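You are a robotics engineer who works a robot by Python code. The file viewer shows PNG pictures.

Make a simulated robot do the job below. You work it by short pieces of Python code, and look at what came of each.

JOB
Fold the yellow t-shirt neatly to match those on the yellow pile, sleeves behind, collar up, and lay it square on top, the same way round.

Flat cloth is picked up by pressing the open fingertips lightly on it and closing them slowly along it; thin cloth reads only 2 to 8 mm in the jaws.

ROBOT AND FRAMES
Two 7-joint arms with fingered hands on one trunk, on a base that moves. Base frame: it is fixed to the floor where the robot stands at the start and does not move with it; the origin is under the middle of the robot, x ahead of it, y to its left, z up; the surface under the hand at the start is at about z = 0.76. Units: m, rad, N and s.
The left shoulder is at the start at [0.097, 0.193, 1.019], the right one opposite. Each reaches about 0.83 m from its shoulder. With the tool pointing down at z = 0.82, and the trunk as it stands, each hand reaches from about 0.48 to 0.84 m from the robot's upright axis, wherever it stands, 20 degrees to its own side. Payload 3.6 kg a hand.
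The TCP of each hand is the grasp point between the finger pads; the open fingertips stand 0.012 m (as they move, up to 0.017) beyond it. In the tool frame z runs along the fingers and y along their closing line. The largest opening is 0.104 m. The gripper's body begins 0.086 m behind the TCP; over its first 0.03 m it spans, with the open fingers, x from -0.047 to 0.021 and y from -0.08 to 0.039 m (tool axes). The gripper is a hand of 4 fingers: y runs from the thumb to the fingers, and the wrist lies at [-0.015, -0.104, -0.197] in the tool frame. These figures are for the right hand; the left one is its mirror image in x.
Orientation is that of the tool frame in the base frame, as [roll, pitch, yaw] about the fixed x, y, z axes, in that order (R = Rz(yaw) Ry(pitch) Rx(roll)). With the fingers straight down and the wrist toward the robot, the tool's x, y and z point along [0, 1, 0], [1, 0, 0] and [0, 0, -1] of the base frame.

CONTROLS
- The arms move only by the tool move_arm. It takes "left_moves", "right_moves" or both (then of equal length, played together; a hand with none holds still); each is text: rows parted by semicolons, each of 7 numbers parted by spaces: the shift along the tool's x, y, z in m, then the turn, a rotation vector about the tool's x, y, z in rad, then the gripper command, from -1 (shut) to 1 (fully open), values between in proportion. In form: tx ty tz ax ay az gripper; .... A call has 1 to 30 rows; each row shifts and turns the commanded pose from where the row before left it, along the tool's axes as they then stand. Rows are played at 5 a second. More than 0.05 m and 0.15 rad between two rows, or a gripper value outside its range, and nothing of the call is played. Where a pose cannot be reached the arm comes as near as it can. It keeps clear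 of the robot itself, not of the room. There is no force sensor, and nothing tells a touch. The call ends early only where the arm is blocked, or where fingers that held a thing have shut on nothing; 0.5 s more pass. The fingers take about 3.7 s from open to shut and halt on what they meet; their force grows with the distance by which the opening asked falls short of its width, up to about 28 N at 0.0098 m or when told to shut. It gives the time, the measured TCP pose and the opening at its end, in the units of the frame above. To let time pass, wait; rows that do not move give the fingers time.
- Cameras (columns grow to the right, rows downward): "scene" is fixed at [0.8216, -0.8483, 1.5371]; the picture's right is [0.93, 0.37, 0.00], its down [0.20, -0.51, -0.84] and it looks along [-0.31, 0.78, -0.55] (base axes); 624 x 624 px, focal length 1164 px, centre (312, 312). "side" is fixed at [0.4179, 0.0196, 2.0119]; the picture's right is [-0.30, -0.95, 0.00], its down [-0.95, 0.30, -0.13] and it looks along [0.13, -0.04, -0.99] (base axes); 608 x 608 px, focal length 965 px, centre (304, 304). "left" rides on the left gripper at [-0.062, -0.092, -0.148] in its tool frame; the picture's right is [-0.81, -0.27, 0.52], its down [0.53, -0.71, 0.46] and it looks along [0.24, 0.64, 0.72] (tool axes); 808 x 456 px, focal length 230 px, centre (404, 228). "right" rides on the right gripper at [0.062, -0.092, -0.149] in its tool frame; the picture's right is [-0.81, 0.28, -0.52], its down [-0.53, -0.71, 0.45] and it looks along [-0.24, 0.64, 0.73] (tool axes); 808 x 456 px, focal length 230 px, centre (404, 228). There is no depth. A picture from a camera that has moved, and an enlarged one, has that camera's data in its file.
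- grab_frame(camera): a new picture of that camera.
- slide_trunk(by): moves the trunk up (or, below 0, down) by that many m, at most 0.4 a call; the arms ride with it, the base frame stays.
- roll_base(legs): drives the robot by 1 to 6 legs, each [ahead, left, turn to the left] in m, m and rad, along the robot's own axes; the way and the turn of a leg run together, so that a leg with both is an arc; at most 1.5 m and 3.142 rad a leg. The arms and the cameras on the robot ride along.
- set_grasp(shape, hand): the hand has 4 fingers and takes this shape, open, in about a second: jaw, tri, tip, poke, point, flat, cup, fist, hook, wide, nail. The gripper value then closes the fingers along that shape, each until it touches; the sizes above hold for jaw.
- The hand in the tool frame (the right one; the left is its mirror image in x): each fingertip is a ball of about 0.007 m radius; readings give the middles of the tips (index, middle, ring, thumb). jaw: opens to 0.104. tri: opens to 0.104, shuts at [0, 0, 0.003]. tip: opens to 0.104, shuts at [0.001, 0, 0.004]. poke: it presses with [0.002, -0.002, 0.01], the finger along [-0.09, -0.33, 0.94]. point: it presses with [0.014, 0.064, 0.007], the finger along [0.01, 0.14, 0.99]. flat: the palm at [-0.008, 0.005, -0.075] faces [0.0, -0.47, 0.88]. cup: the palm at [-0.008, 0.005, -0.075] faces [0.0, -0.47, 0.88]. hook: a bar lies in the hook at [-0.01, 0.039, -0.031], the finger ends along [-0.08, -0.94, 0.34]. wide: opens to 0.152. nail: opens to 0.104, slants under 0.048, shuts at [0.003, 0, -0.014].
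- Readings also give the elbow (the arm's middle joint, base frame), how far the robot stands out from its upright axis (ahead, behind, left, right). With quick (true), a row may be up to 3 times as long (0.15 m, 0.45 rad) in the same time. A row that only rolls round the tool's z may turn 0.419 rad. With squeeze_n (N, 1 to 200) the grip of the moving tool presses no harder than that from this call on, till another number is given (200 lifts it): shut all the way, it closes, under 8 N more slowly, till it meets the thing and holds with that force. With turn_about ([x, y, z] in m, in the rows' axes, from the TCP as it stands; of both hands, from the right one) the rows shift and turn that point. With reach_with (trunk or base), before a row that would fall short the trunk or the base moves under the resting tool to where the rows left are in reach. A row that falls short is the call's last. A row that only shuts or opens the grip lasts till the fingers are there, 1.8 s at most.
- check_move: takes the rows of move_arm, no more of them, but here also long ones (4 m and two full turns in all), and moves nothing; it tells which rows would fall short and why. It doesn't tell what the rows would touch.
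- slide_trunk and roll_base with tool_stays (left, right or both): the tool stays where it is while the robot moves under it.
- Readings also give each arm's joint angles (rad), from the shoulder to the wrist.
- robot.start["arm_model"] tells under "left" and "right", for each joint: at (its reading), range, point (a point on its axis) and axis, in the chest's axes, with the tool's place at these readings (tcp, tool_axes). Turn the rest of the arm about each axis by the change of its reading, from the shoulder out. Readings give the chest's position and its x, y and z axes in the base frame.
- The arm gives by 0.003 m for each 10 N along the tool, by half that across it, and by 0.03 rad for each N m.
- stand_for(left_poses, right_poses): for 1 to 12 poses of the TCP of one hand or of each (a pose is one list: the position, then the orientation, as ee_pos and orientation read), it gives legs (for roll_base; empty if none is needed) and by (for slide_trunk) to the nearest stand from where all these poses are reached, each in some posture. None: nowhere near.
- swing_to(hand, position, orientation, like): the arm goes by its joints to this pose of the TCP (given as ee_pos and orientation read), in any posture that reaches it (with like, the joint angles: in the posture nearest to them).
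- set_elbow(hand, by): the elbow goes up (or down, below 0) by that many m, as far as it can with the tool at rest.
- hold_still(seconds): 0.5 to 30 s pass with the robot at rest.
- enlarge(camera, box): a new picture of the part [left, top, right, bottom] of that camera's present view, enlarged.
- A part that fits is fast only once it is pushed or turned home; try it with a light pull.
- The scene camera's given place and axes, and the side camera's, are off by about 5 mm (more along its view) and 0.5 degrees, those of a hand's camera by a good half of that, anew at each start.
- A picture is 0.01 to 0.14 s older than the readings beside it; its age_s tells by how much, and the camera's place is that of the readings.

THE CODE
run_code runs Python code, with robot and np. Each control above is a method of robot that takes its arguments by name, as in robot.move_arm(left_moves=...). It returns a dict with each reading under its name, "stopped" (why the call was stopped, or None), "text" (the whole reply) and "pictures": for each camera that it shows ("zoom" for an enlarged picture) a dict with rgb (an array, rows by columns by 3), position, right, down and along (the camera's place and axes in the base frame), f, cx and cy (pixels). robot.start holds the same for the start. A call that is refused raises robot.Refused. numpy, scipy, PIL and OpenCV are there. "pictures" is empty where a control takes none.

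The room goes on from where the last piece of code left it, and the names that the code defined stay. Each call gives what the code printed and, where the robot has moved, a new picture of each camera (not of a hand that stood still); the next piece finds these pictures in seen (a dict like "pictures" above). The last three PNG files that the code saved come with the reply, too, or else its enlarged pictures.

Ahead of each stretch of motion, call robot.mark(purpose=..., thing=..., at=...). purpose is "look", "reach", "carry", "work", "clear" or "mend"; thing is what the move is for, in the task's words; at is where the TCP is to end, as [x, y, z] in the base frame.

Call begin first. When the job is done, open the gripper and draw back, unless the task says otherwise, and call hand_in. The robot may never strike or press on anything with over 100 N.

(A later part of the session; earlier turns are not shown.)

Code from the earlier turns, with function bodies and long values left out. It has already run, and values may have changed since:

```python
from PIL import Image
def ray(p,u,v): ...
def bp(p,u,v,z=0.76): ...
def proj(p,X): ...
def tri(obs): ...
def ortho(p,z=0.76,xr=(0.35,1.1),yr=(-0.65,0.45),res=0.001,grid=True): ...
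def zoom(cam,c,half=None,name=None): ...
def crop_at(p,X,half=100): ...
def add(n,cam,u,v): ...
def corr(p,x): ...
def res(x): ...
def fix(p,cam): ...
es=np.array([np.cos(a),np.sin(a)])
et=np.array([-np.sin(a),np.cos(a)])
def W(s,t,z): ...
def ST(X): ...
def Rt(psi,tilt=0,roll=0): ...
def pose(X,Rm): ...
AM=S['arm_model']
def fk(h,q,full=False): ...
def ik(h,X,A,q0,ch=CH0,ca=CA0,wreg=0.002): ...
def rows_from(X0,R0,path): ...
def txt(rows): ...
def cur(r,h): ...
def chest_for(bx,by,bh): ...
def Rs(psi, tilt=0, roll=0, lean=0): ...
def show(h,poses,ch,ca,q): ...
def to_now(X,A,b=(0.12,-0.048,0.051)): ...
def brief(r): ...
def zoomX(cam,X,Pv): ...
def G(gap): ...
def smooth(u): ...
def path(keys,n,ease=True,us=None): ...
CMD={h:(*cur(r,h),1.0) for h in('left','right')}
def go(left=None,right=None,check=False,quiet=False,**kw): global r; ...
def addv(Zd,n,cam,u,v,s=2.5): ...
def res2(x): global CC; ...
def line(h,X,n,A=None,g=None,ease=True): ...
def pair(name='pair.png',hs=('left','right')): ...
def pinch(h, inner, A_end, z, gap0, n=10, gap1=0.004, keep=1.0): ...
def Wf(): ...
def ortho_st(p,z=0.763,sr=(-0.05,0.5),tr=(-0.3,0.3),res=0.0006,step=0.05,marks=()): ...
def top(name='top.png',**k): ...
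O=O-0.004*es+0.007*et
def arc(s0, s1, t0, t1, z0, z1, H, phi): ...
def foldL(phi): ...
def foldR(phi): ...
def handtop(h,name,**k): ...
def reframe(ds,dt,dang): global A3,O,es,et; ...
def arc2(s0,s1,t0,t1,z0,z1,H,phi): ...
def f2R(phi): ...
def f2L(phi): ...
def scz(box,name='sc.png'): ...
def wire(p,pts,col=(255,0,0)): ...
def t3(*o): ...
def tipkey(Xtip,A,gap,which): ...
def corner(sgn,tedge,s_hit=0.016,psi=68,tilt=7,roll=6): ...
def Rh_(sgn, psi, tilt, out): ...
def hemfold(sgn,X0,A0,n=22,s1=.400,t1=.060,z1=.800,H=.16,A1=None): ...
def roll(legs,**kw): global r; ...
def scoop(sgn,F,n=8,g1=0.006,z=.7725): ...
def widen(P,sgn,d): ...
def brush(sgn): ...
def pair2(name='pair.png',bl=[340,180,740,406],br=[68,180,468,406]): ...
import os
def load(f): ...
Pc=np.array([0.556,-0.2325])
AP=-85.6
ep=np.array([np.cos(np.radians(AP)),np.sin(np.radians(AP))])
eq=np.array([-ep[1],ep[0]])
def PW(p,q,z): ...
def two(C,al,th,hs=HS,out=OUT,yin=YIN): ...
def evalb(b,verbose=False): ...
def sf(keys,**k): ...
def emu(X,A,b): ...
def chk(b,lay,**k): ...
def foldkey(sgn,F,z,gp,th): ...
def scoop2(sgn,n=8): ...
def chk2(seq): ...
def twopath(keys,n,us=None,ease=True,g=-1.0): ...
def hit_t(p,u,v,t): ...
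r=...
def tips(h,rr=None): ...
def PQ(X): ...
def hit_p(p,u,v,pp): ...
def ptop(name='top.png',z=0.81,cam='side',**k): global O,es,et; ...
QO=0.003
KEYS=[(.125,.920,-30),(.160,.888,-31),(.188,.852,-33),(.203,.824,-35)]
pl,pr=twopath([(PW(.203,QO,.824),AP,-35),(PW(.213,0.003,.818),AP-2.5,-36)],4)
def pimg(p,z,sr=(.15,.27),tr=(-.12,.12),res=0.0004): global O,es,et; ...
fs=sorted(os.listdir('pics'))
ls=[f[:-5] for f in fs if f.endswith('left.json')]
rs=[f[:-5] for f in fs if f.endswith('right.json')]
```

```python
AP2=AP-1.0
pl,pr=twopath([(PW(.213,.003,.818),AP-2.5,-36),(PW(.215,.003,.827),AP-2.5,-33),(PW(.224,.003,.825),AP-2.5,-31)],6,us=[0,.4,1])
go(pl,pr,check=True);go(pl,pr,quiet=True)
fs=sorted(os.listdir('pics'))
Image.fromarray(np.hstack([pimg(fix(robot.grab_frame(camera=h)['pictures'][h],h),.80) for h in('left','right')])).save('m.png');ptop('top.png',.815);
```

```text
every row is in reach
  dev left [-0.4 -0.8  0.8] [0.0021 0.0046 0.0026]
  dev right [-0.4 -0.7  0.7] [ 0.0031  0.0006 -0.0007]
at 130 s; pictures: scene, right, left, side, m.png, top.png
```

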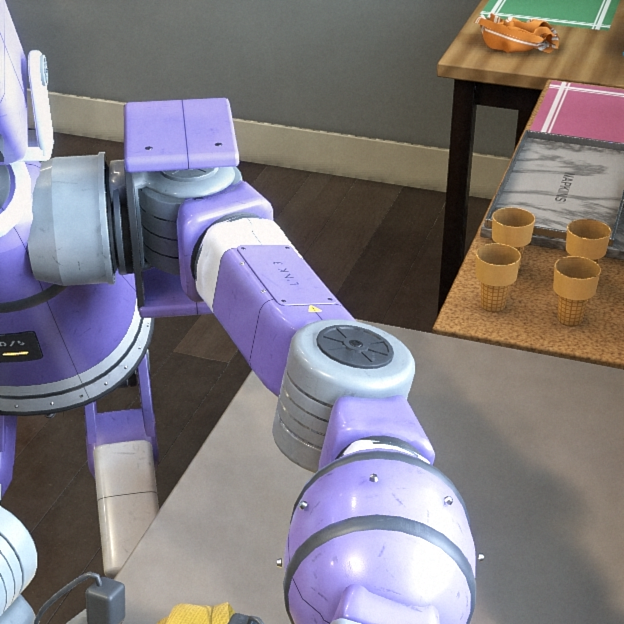

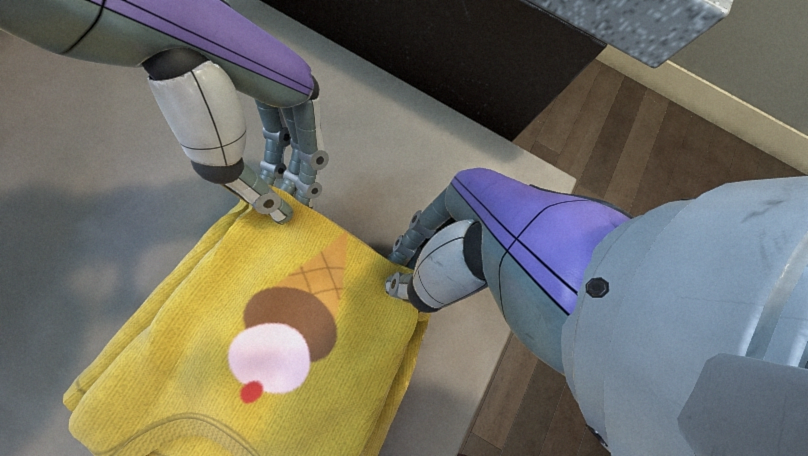

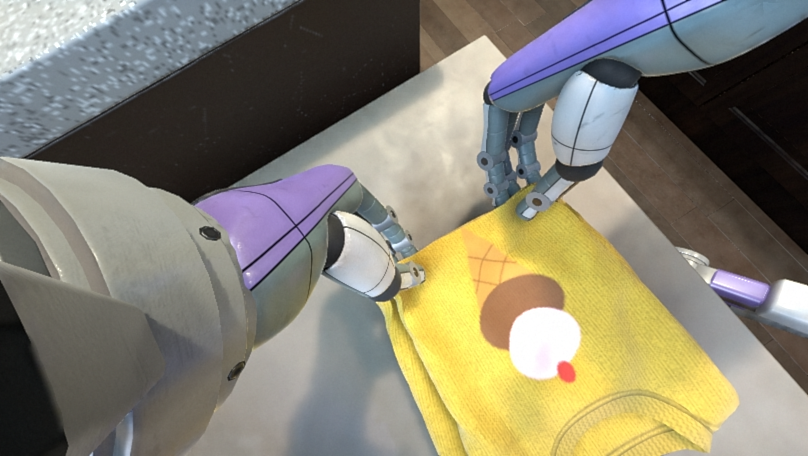

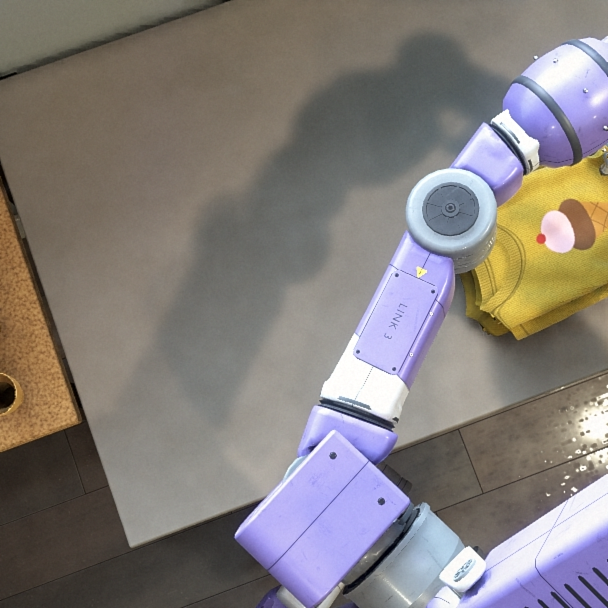

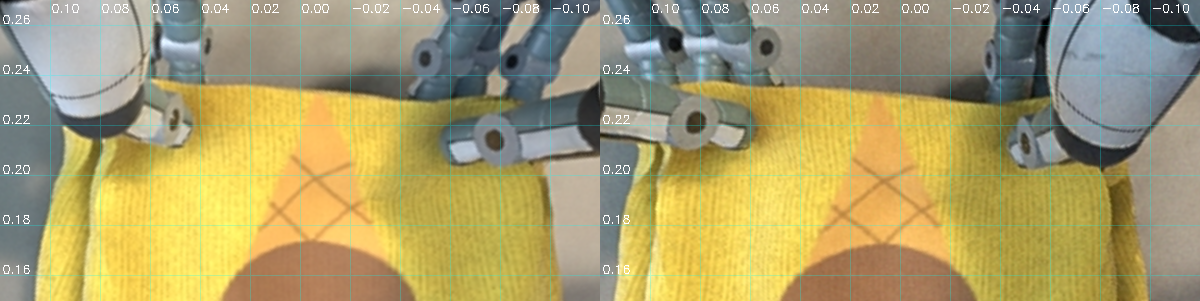

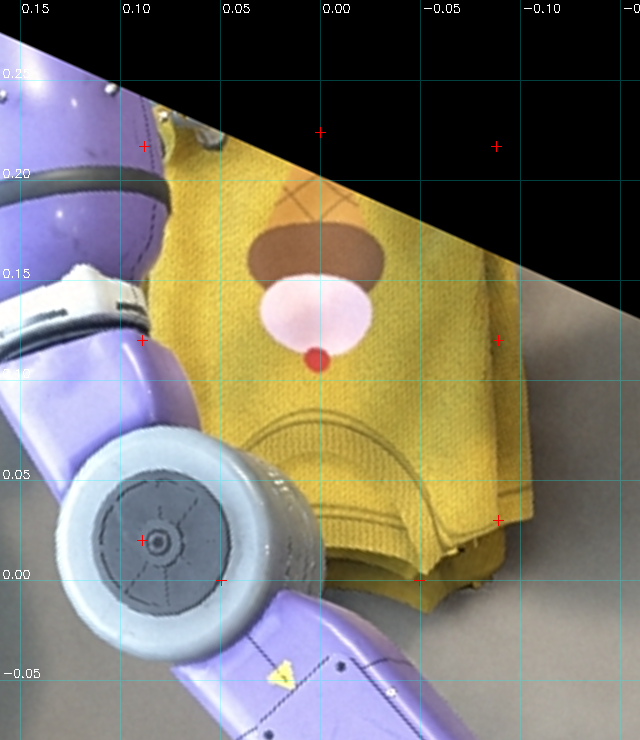

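```python
import inspect
ptop('top.png',z=0.815)
Image.fromarray(np.vstack([robot.grab_frame(camera=h)['pictures'][h]['rgb'] for h in('left','right')])).save('hands.png')
Image.fromarray(robot.grab_frame(camera='side')['pictures']['side']['rgb']).save('side.png')
for h in('left','right'):
    print(h,[np.round([*PQ(t)[:2],t[2]],4) for t in tips(h)])
```

```text
left [array([0.234 , 0.0463, 0.8178]), array([0.2334, 0.064 , 0.8163]), array([0.2322, 0.0817, 0.8154]), array([0.2205, 0.0523, 0.8286])]
right [array([ 0.2291, -0.0425,  0.818 ]), array([ 0.2292, -0.059 ,  0.8136]), array([ 0.2255, -0.0779,  0.8155]), array([ 0.2147, -0.0516,  0.8277])]
at 130 s; pictures: top.png, hands.png, side.png
```

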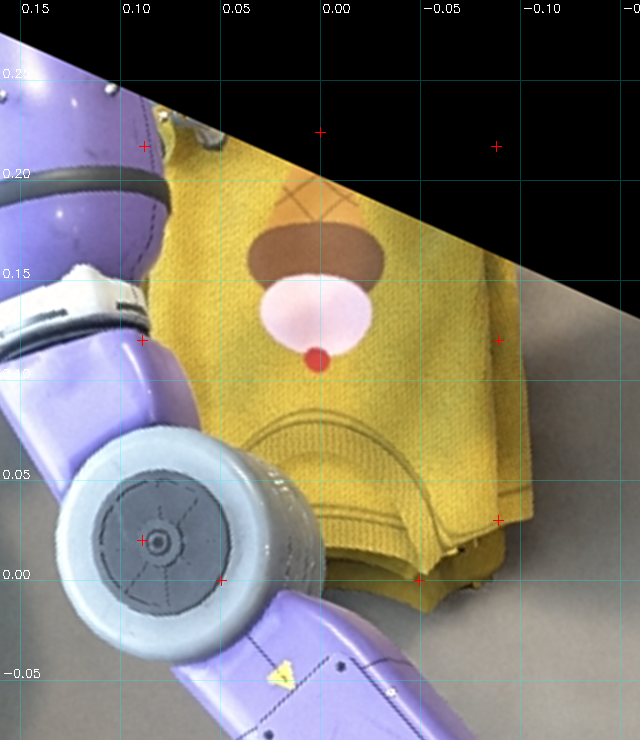

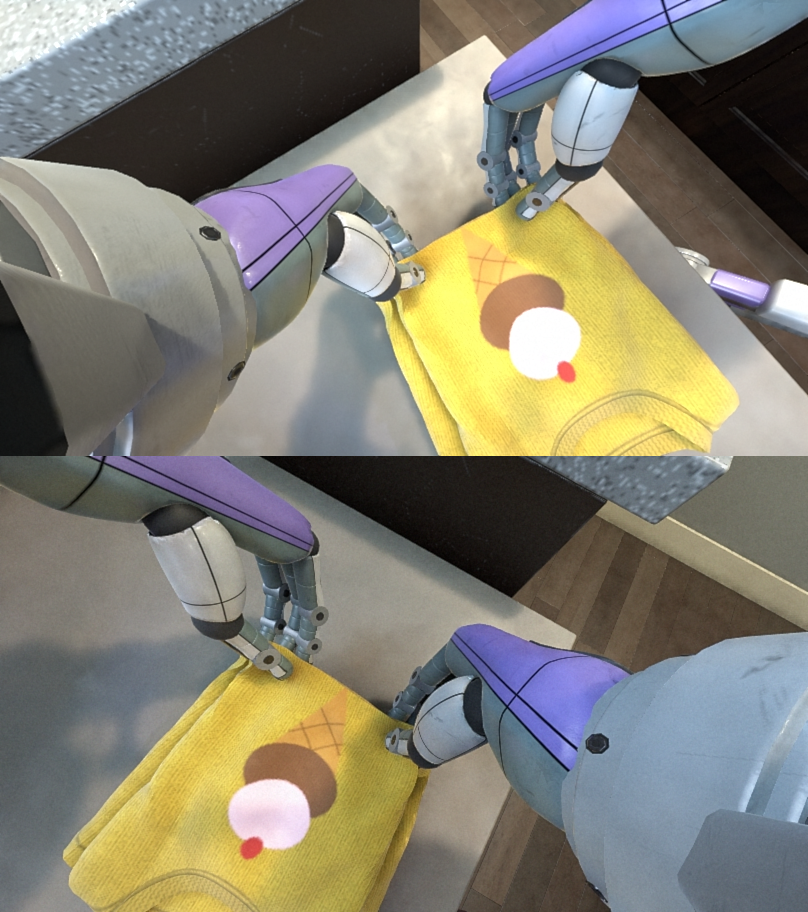

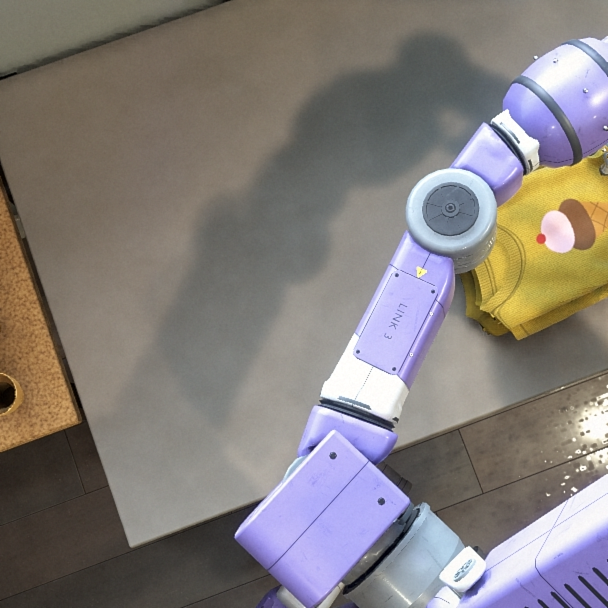

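```python
keys=[(PW(.224,.003,.825),AP-2.5,-31),(PW(.226,.003,.827),AP-2.5,-31),(PW(.246,.003,.838),AP-2.5,-25),(PW(.250,.003,.875),AP-2.5,-14)]
pl,pr=twopath(keys,14,us=[0,.36,.68,1],ease=False)
gs=[G(x) for x in [.012,.018,.024,.028,.030]+[.030]*9]
pl=[(a,b,g) for (a,b,_),g in zip(pl,gs)];pr=[(a,b,g) for (a,b,_),g in zip(pr,gs)]
go(pl,pr,check=True)
for a,b,g in pr: 
    gap=(g+1)/2*.104
    t=a+b@np.array([-.011,gap/2+.007,.004]);th=a+b@np.array([0,-gap/2-.007,.003]);print(np.round([PQ(t)[0],t[2],PQ(th)[0],th[2]],4))
```

```text
every row is in reach
[0.2309 0.8126 0.209  0.8288]
[0.2337 0.8114 0.2066 0.8305]
[0.2367 0.8104 0.2044 0.8324]
[0.239  0.81   0.2032 0.8339]
[0.2406 0.8101 0.203  0.835 ]
[0.2433 0.8114 0.2055 0.836 ]
[0.2489 0.8137 0.2107 0.8375]
[0.2555 0.8169 0.2165 0.8396]
[0.2607 0.8208 0.2211 0.8423]
[0.2632 0.8255 0.2229 0.8456]
[0.265  0.8323 0.224  0.851 ]
[0.2666 0.8414 0.2249 0.8583]
[0.2679 0.8521 0.2255 0.867 ]
[0.2688 0.8639 0.2256 0.8767]
at 130 s; pictures: scene, side
```

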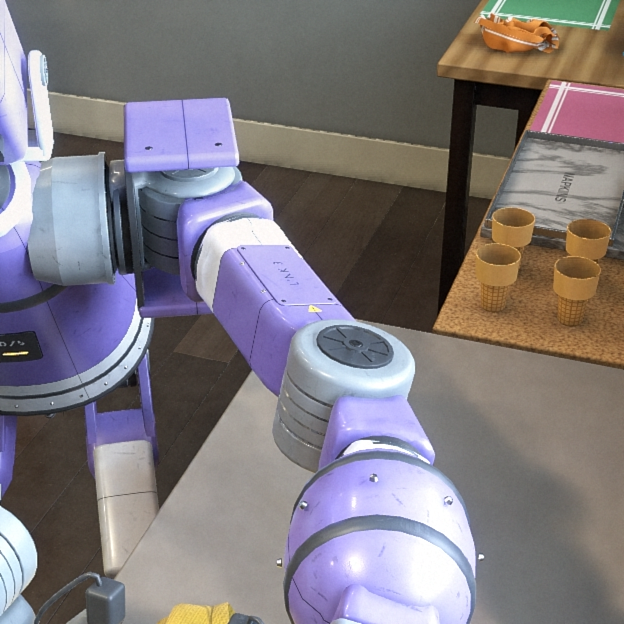

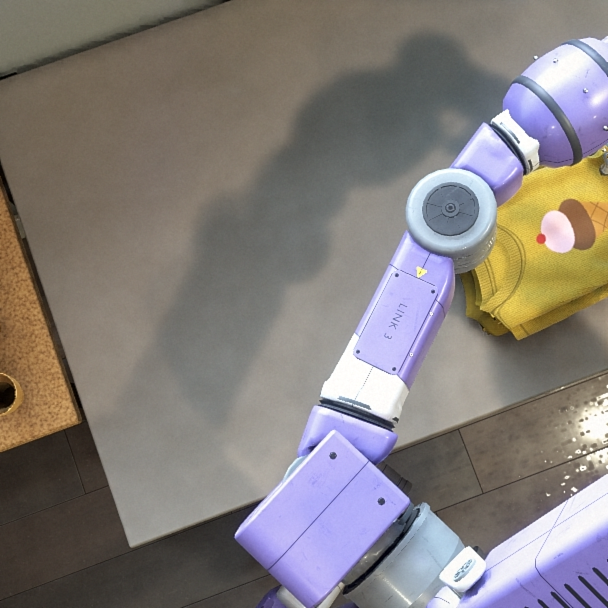

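```python
robot.mark(purpose='clear',thing='yellow t-shirt',at=[float(x) for x in np.round(pr[-1][0],3)])
go(pl,pr)
ptop('top.png',z=0.815)
pair2()
```

```text
t 134.4 stopped None base [0.1394, 0.0014, -1.054] chest [0.1789, -0.0682, 1.0307]
  left [ 0.6314 -0.4798  0.8755] st [ 0.1672 -0.4581] rpy [-2.929, 0.256, -0.067] gap 0.0288 q [2.201, 0.586, -1.281, 0.923, 1.73, -1.422, -0.199] elb [0.62, -0.153, 1.023]
     tips [[-0.0066, 0.0215, 0.0043], [0.0113, 0.022, 0.0035], [0.0276, 0.0222, -0.0002], [0.0005, -0.0225, 0.0032]]
  right [ 0.5239 -0.4836  0.8749] st [ 0.0597 -0.4541] rpy [-2.93, -0.255, 0.136] gap 0.0301 q [2.456, 0.133, -1.717, 1.367, 1.37, -1.293, 1.723] elb [0.159, -0.449, 1.089]
     tips [[0.0061, 0.0214, 0.0039], [-0.0106, 0.022, 0.0037], [-0.0281, 0.0223, 0.0002], [0.0, -0.0231, 0.0034]]
  dev left [-0.2 -0.   0.5] [-0.0007 -0.0002  0.0015]
  dev right [-0.8 -0.3 -0.1] [-0.0018  0.001   0.0009]
at 134 s; pictures: scene, right, left, side, top.png, pair.png
```

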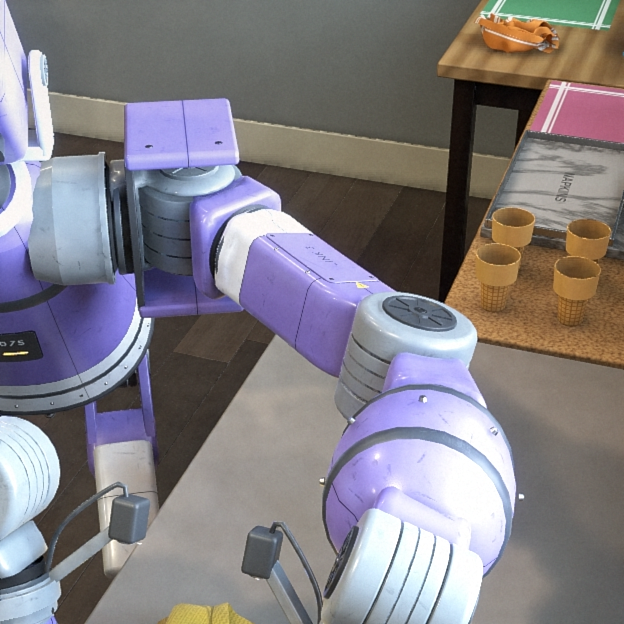

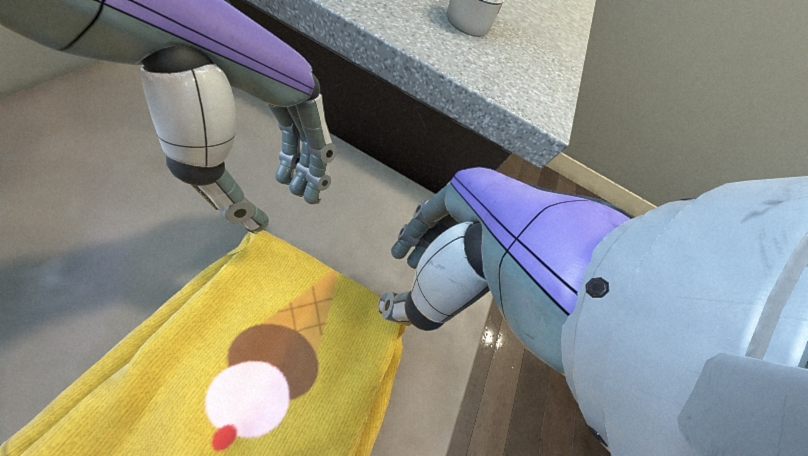

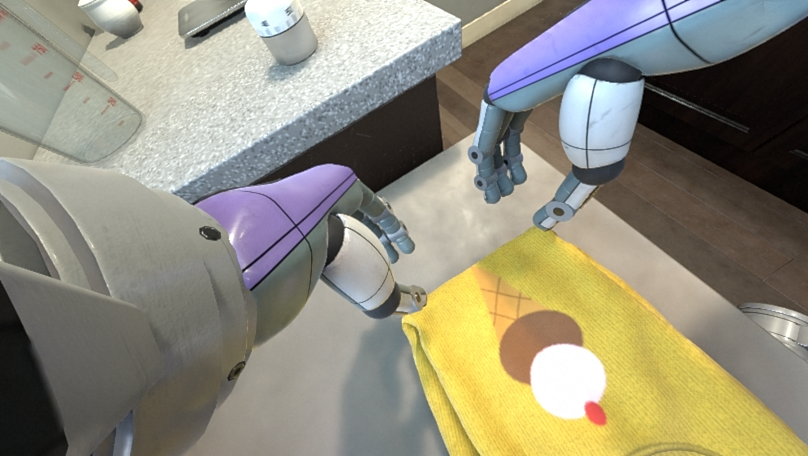

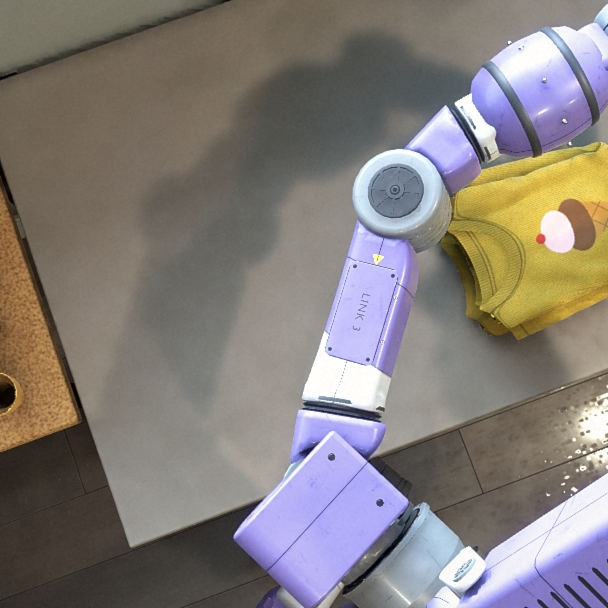

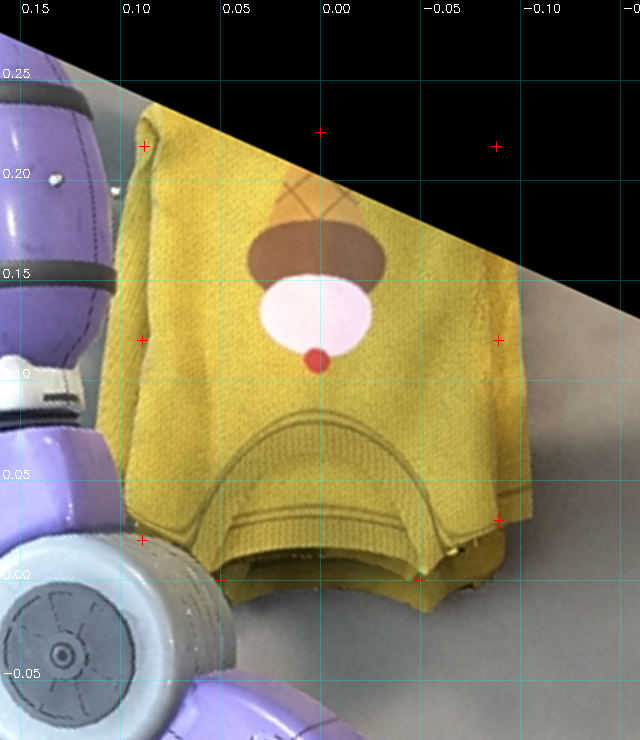

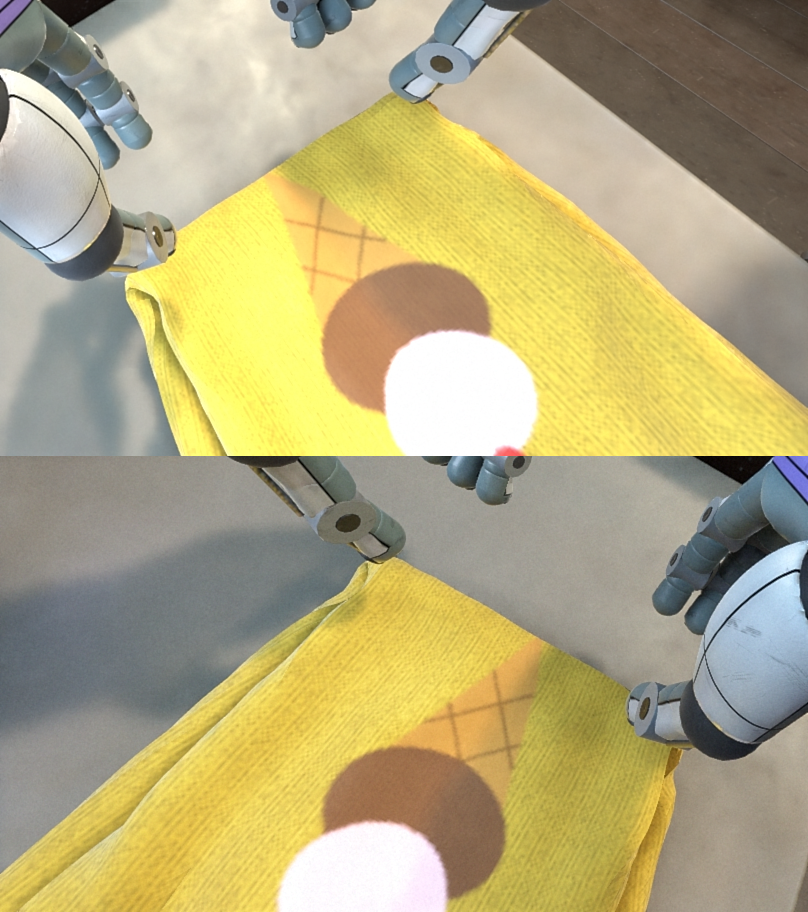

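```python
P={c:fix(robot.grab_frame(camera=c)['pictures'][c],c) for c in('side','left','right')}
rows=[]
for z in(0.80,0.82):
    rows.append(np.hstack([pimg(P[c],z,sr=(-.03,.26),tr=(-.14,.14),res=0.0006) for c in('side','left','right')]))
Image.fromarray(np.vstack(rows)).save('m.png')
Image.fromarray(robot.enlarge(camera='side',box=[408,140,608,350])['pictures']['zoom']['rgb']).save('sz.png')
Image.fromarray(robot.enlarge(camera='scene',box=[150,540,270,624])['pictures']['zoom']['rgb']).save('sc.png')
for c in P: print(c,np.round([*PQ(P[c]['position'])[:2],P[c]['position'][2]],3))
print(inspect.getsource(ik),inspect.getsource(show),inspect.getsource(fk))
```

```text
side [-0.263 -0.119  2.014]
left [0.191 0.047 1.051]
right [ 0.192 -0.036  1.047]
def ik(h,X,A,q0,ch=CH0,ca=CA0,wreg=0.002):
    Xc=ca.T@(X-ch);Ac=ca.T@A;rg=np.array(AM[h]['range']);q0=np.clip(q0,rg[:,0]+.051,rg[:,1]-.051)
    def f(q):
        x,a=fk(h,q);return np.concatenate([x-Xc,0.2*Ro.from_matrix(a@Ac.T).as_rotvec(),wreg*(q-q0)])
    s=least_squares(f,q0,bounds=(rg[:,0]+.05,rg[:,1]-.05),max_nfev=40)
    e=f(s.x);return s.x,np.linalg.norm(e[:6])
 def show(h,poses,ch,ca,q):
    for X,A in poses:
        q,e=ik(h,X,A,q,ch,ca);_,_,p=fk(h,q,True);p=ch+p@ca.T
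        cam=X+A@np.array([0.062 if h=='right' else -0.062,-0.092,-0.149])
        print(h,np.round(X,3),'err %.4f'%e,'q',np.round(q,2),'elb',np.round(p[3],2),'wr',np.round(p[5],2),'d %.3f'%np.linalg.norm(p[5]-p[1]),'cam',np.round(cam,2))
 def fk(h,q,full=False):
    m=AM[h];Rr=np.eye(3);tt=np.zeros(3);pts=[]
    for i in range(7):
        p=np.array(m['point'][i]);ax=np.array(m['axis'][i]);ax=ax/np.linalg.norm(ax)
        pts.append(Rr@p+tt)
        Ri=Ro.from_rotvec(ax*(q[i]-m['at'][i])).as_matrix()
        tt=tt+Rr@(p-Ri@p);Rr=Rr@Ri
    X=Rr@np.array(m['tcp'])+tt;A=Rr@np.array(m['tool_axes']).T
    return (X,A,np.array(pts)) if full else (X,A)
at 134 s; pictures: m.png, sz.png, sc.png
```

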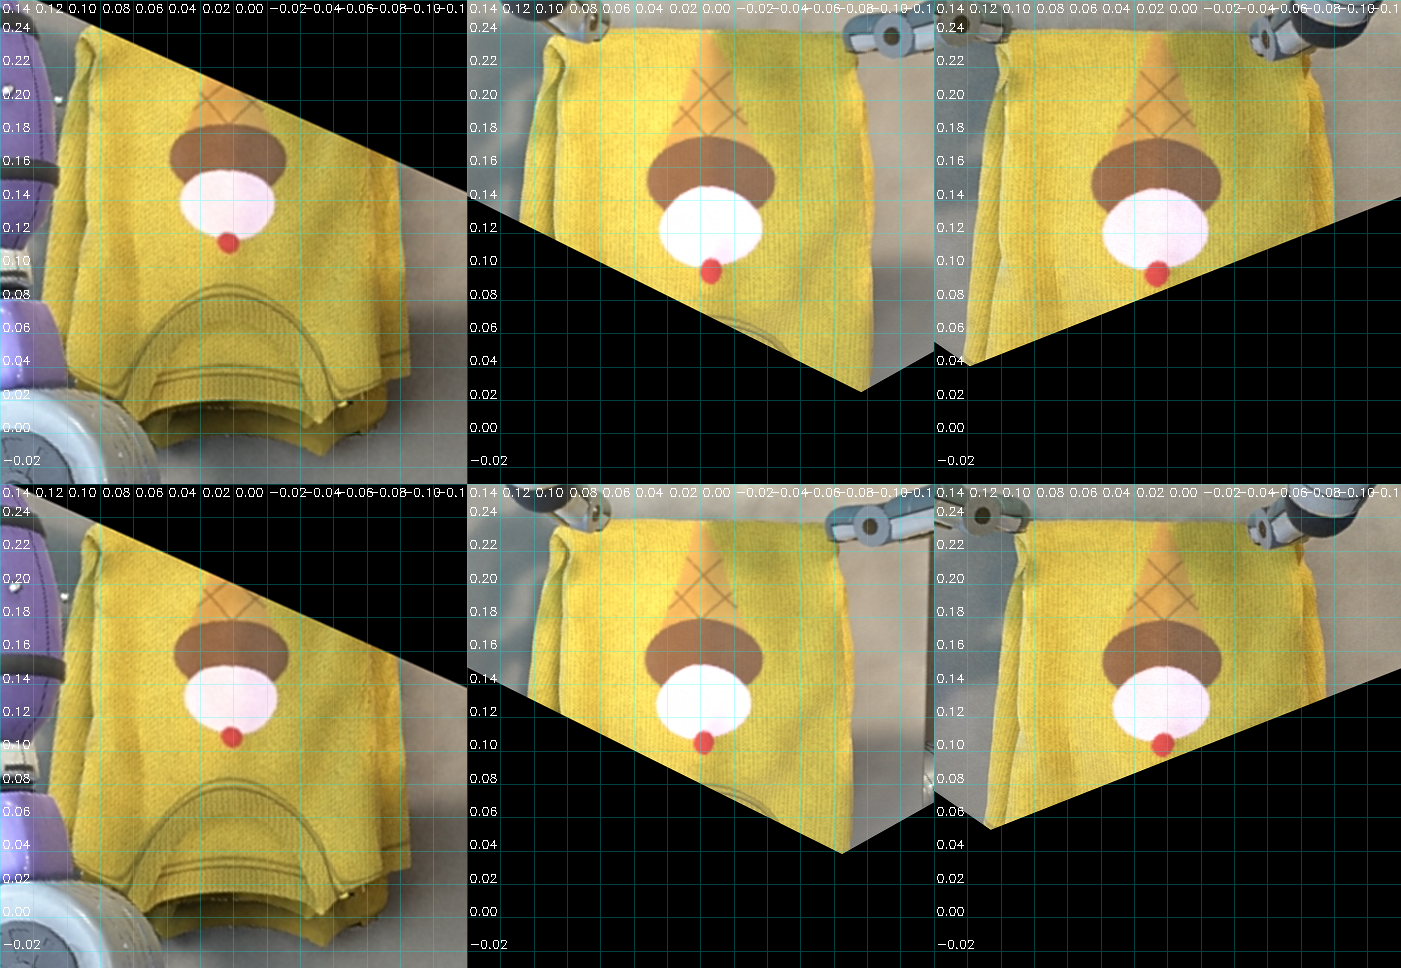

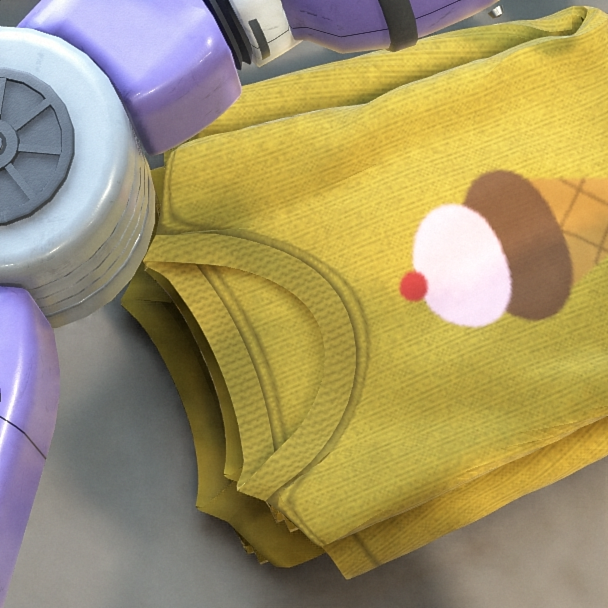

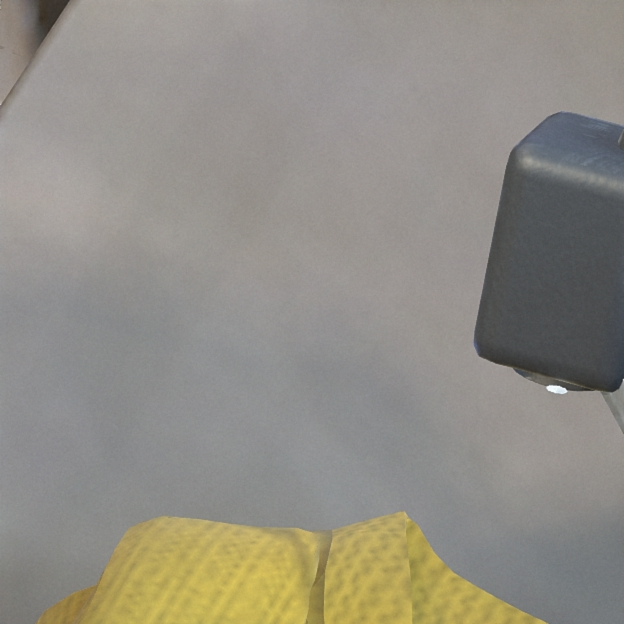

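```python
def sidepose(h,p,qa,z,gap=.062,out=22,yin=-4,tilt=0):
    sgn=1 if h=='left' else -1
    A=two(np.zeros(3),AP,tilt,hs=0,out=out,yin=yin)[h][1]
    off=np.array([-sgn*0.003,0,0.0035])
    return (PW(p,sgn*qa,z)-A@off,A,G(gap))
def tipsof(h,k):
    X,A,g=k;gap=(g+1)/2*.104;s=1 if h=='right' else -1
    L=[[s*.006,gap/2+.007,.004],[-s*.011,gap/2+.007,.004],[-s*.028,gap/2+.008,0],[0,-gap/2-.008,.003]]
    return np.round([[*PQ(X+A@np.array(t))[:2],(X+A@np.array(t))[2]] for t in L],4)
ch=np.array(r['chest position']);ca=np.array(r['chest axes']).T
K={}
for h in('left','right'):
    K[h]=[CMD[h],sidepose(h,.165,.105,.878,gap=.05,out=19,yin=2,tilt=-6),sidepose(h,.092,.134,.848),sidepose(h,.086,.130,.800)]
    show(h,[k[:2] for k in K[h]]+[sidepose(h,.086,.088,.812)[:2]],ch,ca,np.array(r[h+'_joint angles']))
    print(tipsof(h,K[h][-1]))
pl=path(K['left'],14,us=[0,.36,.72,1]);pr=path(K['right'],14,us=[0,.36,.72,1])
go(pl,pr,check=True)
print([AM[h]['range'] for h in AM])
```

```text
left [ 0.632 -0.48   0.875] err 0.0000 q [ 2.2   0.59 -1.28  0.92  1.73 -1.42 -0.2 ] elb [ 0.62 -0.15  1.02] wr [ 0.7  -0.42  1.08] d 0.563 cam [ 0.62 -0.42  1.05]
left [ 0.677 -0.389  0.88 ] err 0.0000 q [ 2.1   1.   -1.21  1.33  1.82 -1.29 -0.05] elb [ 0.66 -0.03  1.01] wr [ 0.75 -0.3   1.07] d 0.508 cam [ 0.66 -0.31  1.05]
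left [ 0.701 -0.313  0.85 ] err 0.0000 q [ 1.96  1.3  -1.22  1.54  1.94 -1.11 -0.1 ] elb [0.66 0.06 1.  ] wr [ 0.77 -0.2   1.03] d 0.471 cam [ 0.69 -0.23  1.01]
left [ 0.696 -0.308  0.802] err 0.0000 q [ 1.87  1.32 -1.26  1.57  1.96 -0.98 -0.16] elb [0.66 0.07 0.99] wr [ 0.77 -0.2   0.98] d 0.466 cam [ 0.68 -0.22  0.97]
left [ 0.654 -0.311  0.814] err 0.0000 q [ 1.89  1.36 -1.26  1.75  1.87 -0.94  0.02] elb [0.66 0.08 1.  ] wr [ 0.73 -0.2   0.99] d 0.430 cam [ 0.64 -0.22  0.98]
[[0.1241 0.1295 0.7997]
 [0.1229 0.1452 0.7933]
 [0.1227 0.1625 0.7906]
 [0.0469 0.1304 0.8004]]
right [ 0.525 -0.483  0.875] err 0.0000 q [ 2.45  0.13 -1.72  1.36  1.37 -1.29  1.72] elb [ 0.16 -0.45  1.09] wr [ 0.45 -0.43  1.08] d 0.503 cam [ 0.53 -0.42  1.05]
right [ 0.46  -0.406  0.88 ] err 0.0000 q [ 2.53  0.27 -1.71  1.94  1.19 -1.45  2.26] elb [ 0.12 -0.46  1.11] wr [ 0.37 -0.33  1.07] d 0.387 cam [ 0.46 -0.33  1.05]
right [ 0.425 -0.335  0.85 ] err 0.0000 q [ 2.5   0.15 -1.74  2.21  1.11 -1.66  2.71] elb [ 0.15 -0.45  1.1 ] wr [ 0.34 -0.24  1.03] d 0.323 cam [ 0.43 -0.25  1.01]
right [ 0.429 -0.328  0.802] err 0.0000 q [ 2.42  0.09 -1.85  2.19  0.99 -1.64  2.79] elb [ 0.17 -0.45  1.07] wr [ 0.34 -0.23  0.98] d 0.327 cam [ 0.43 -0.24  0.97]
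right [ 0.471 -0.325  0.814] err 0.0000 q [ 2.42  0.   -1.81  2.03  1.03 -1.62  2.71] elb [ 0.19 -0.43  1.08] wr [ 0.38 -0.23  0.99] d 0.367 cam [ 0.47 -0.24  0.98]
[[ 0.1241 -0.1295  0.7997]
 [ 0.1229 -0.1452  0.7933]
 [ 0.1227 -0.1625  0.7906]
 [ 0.0469 -0.1304  0.8004]]
every row is in reach
[[[-1.15192, 2.96706], [-0.40143, 2.56563], [-2.56563, 2.56563], [0.03491, 2.51327], [-2.86234, 2.86234], [-2.00713, 2.00713], [-3.00197, 3.00197]], [[-1.15192, 2.96706], [-0.40143, 2.56563], [-2.56563, 2.56563], [0.03491, 2.51327], [-2.86234, 2.86234], [-2.00713, 2.00713], [-3.00197, 3.00197]]]
at 134 s; pictures: scene, side
```

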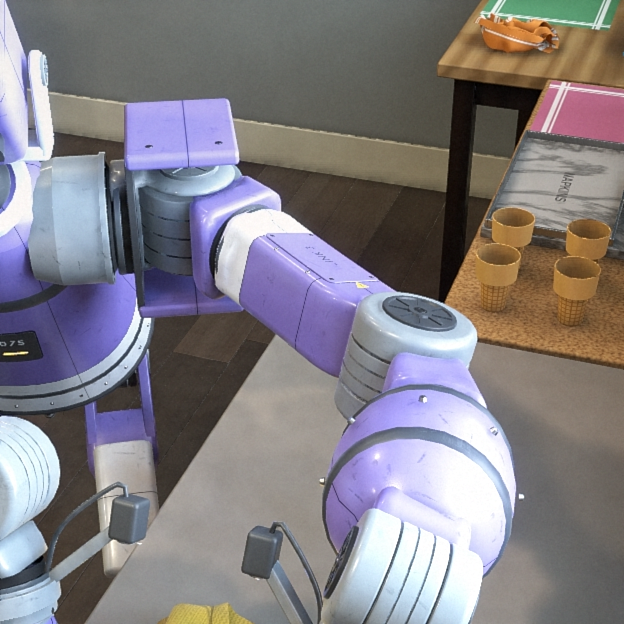

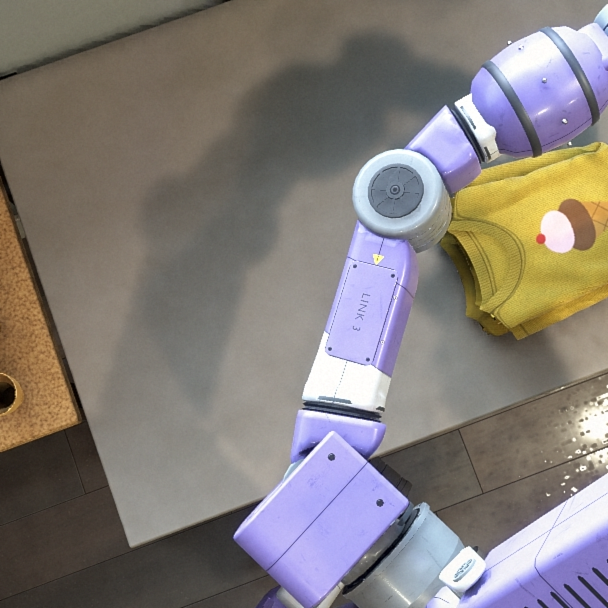

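```python
robot.mark(purpose='reach',thing='side folds of the yellow t-shirt',at=[float(x) for x in np.round(pr[-1][0],3)])
go(pl,pr)
def views(z=0.805,name='m.png',cams=('side','left','right')):
    global P
    P={c:fix(robot.grab_frame(camera=c)['pictures'][c],c) for c in cams}
    Image.fromarray(np.hstack([pimg(P[c],z,sr=(-.04,.26),tr=(-.15,.15),res=0.0006) for c in cams])).save(name)
views()
pair2(bl=[340,180,808,444],br=[0,180,468,444])
for h in('left','right'):
    print(h,[np.round([*PQ(t)[:2],t[2]],4) for t in tips(h)])
```

```text
t 137.9 stopped None base [0.1395, 0.0014, -1.054] chest [0.1792, -0.0686, 1.0289]
  left [ 0.6957 -0.3081  0.8023] st [ 0.2437 -0.2915] rpy [-3.111, 0.384, 0.147] gap 0.0611 q [1.815, 1.318, -1.183, 1.571, 1.939, -1.009, -0.148] elb [0.661, 0.071, 0.986]
     tips [[-0.0062, 0.0369, 0.0041], [0.0118, 0.0376, 0.0037], [0.0284, 0.0383, 0.0003], [-0.0007, -0.0378, 0.0024]]
  right [ 0.4282 -0.3285  0.8023] st [-0.0246 -0.2925] rpy [-3.111, -0.384, -0.003] gap 0.0605 q [2.435, 0.093, -1.85, 2.196, 0.997, -1.634, 2.796] elb [0.171, -0.445, 1.076]
     tips [[0.006, 0.0383, 0.004], [-0.0106, 0.038, 0.0041], [-0.0281, 0.0382, 0.0003], [-0.0001, -0.0394, 0.0032]]
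  dev left [-0.6 -0.3  0.2] [ 0.0021  0.0013 -0.006 ]
  dev right [-0.7 -0.2  0.2] [ 0.0022 -0.001  -0.0036]
left [array([0.1233, 0.1284, 0.7998]), array([0.1228, 0.1452, 0.7934]), array([0.1225, 0.1619, 0.7903]), array([0.0484, 0.1297, 0.8014])]
right [array([ 0.1245, -0.1304,  0.7998]), array([ 0.123 , -0.1456,  0.7935]), array([ 0.1219, -0.1633,  0.7904]), array([ 0.0466, -0.131 ,  0.8004])]
at 138 s; pictures: scene, right, left, side, m.png, pair.png
```

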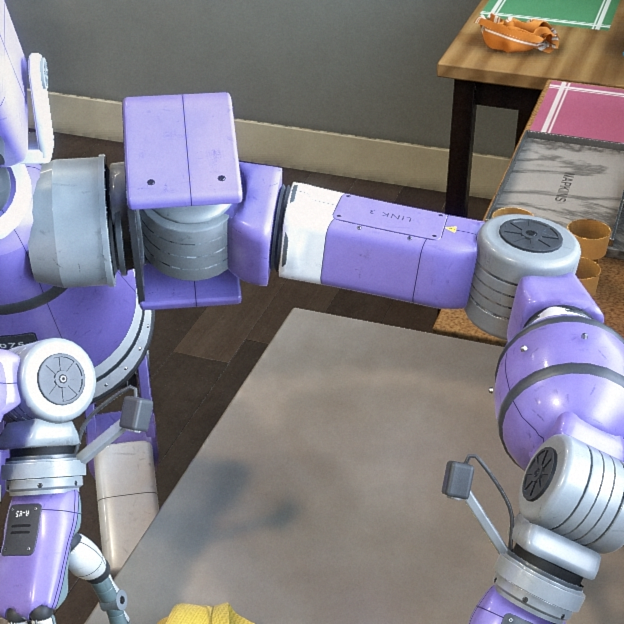

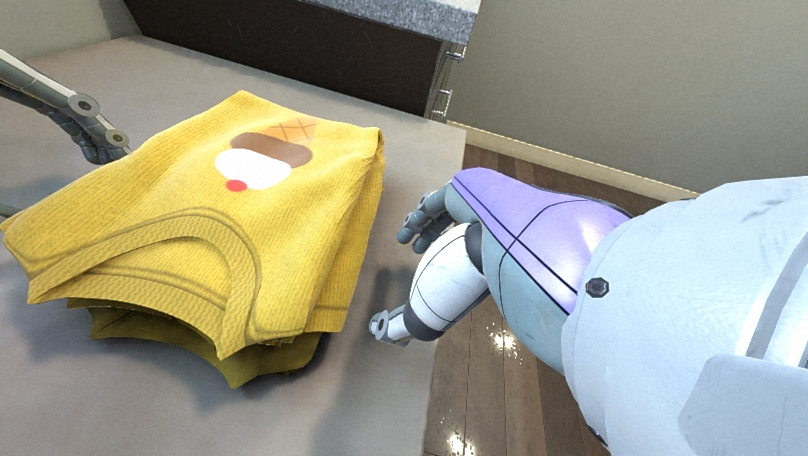

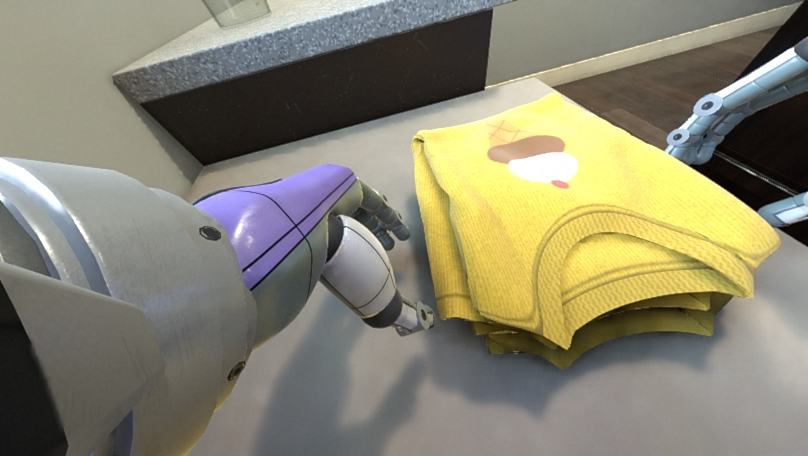

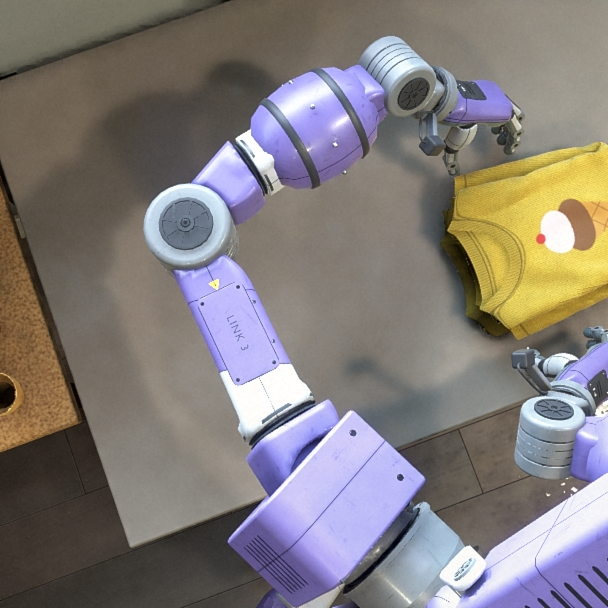

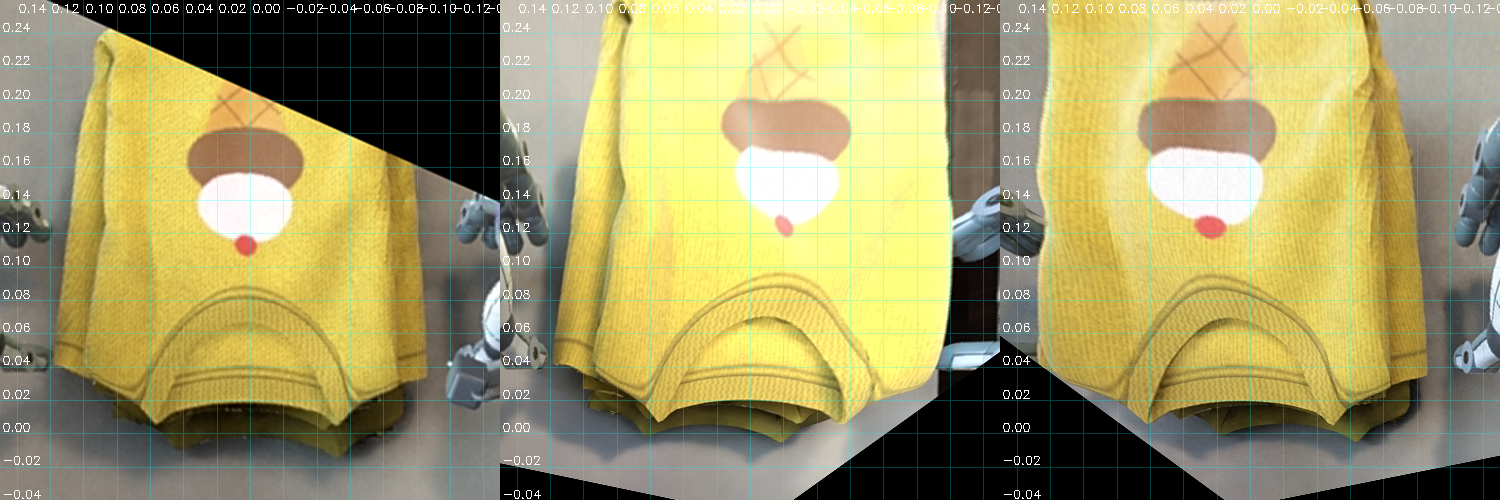

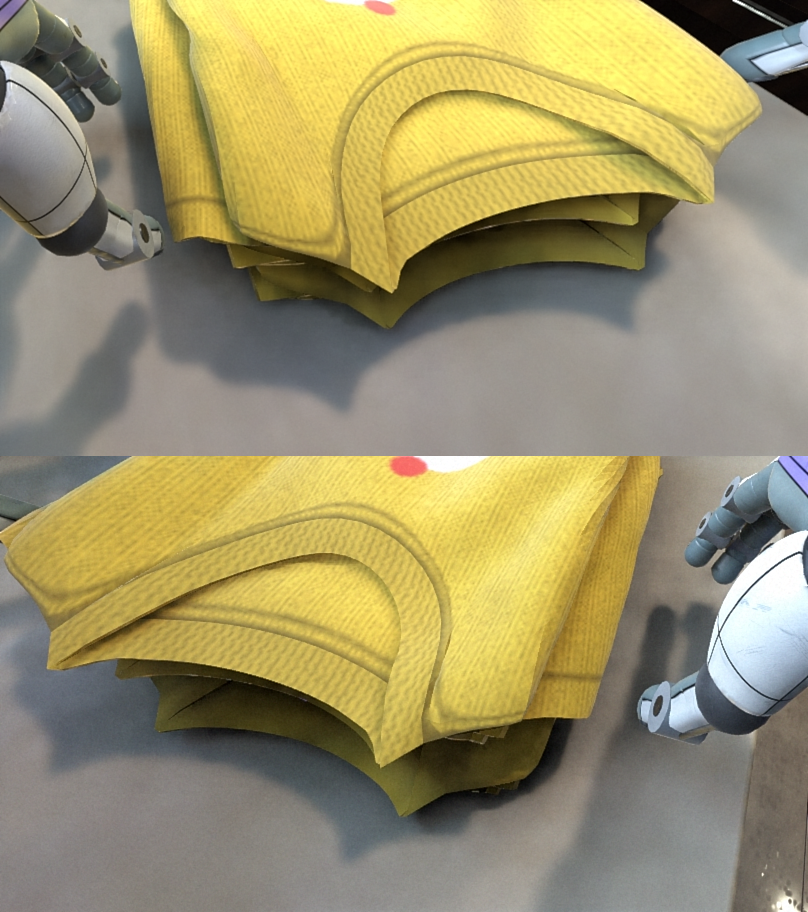

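```python
KL=[CMD['left'],sidepose('left',.090,.123,.802),sidepose('left',.091,.110,.805),sidepose('left',.091,.098,.811)]
KR=[CMD['right'],sidepose('right',.088,.113,.801),sidepose('right',.088,.103,.805),sidepose('right',.088,.093,.811)]
pl=path(KL,10,us=[0,.3,.65,1]);pr=path(KR,10,us=[0,.3,.65,1])
robot.mark(purpose='work',thing='side folds of the yellow t-shirt',at=[float(x) for x in np.round(pr[-1][0],3)])
go(pl,pr)
views(z=.81)
pair2(bl=[340,120,808,384],br=[0,120,468,384])
for h in('left','right'):
    print(h,[np.round([*PQ(t)[:2],t[2]],4) for t in tips(h)])
```

```text
t 140.3 stopped None base [0.1394, 0.0014, -1.054] chest [0.1792, -0.0686, 1.0289]
  left [ 0.6639 -0.3155  0.8135] st [ 0.2115 -0.2966] rpy [-3.111, 0.384, 0.146] gap 0.0618 q [1.827, 1.328, -1.176, 1.696, 1.873, -0.988, -0.012] elb [0.661, 0.074, 0.989]
     tips [[-0.0062, 0.0369, 0.0041], [0.0118, 0.0376, 0.0037], [0.0284, 0.0383, 0.0003], [-0.0004, -0.0386, 0.0028]]
  right [ 0.4652 -0.3281  0.8133] st [ 0.0124 -0.2948] rpy [-3.111, -0.384, -0.001] gap 0.0605 q [2.429, 0.024, -1.806, 2.053, 1.028, -1.618, 2.714] elb [0.189, -0.434, 1.076]
     tips [[0.006, 0.0383, 0.004], [-0.0106, 0.038, 0.0041], [-0.0281, 0.0382, 0.0003], [-0.0001, -0.0394, 0.0032]]
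  dev left [-0.9 -0.3  0.4] [ 0.0021  0.0013 -0.007 ]
  dev right [-0.7 -0.6  0.2] [ 0.0022 -0.001  -0.0016]
left [array([0.1282, 0.0961, 0.811 ]), array([0.1278, 0.1129, 0.8046]), array([0.1274, 0.1296, 0.8015]), array([0.0525, 0.0976, 0.8121])]
right [array([ 0.127 , -0.0934,  0.8108]), array([ 0.1255, -0.1086,  0.8045]), array([ 0.1244, -0.1263,  0.8014]), array([ 0.049 , -0.0941,  0.8114])]
at 141 s; pictures: scene, right, left, side, m.png, pair.png
```

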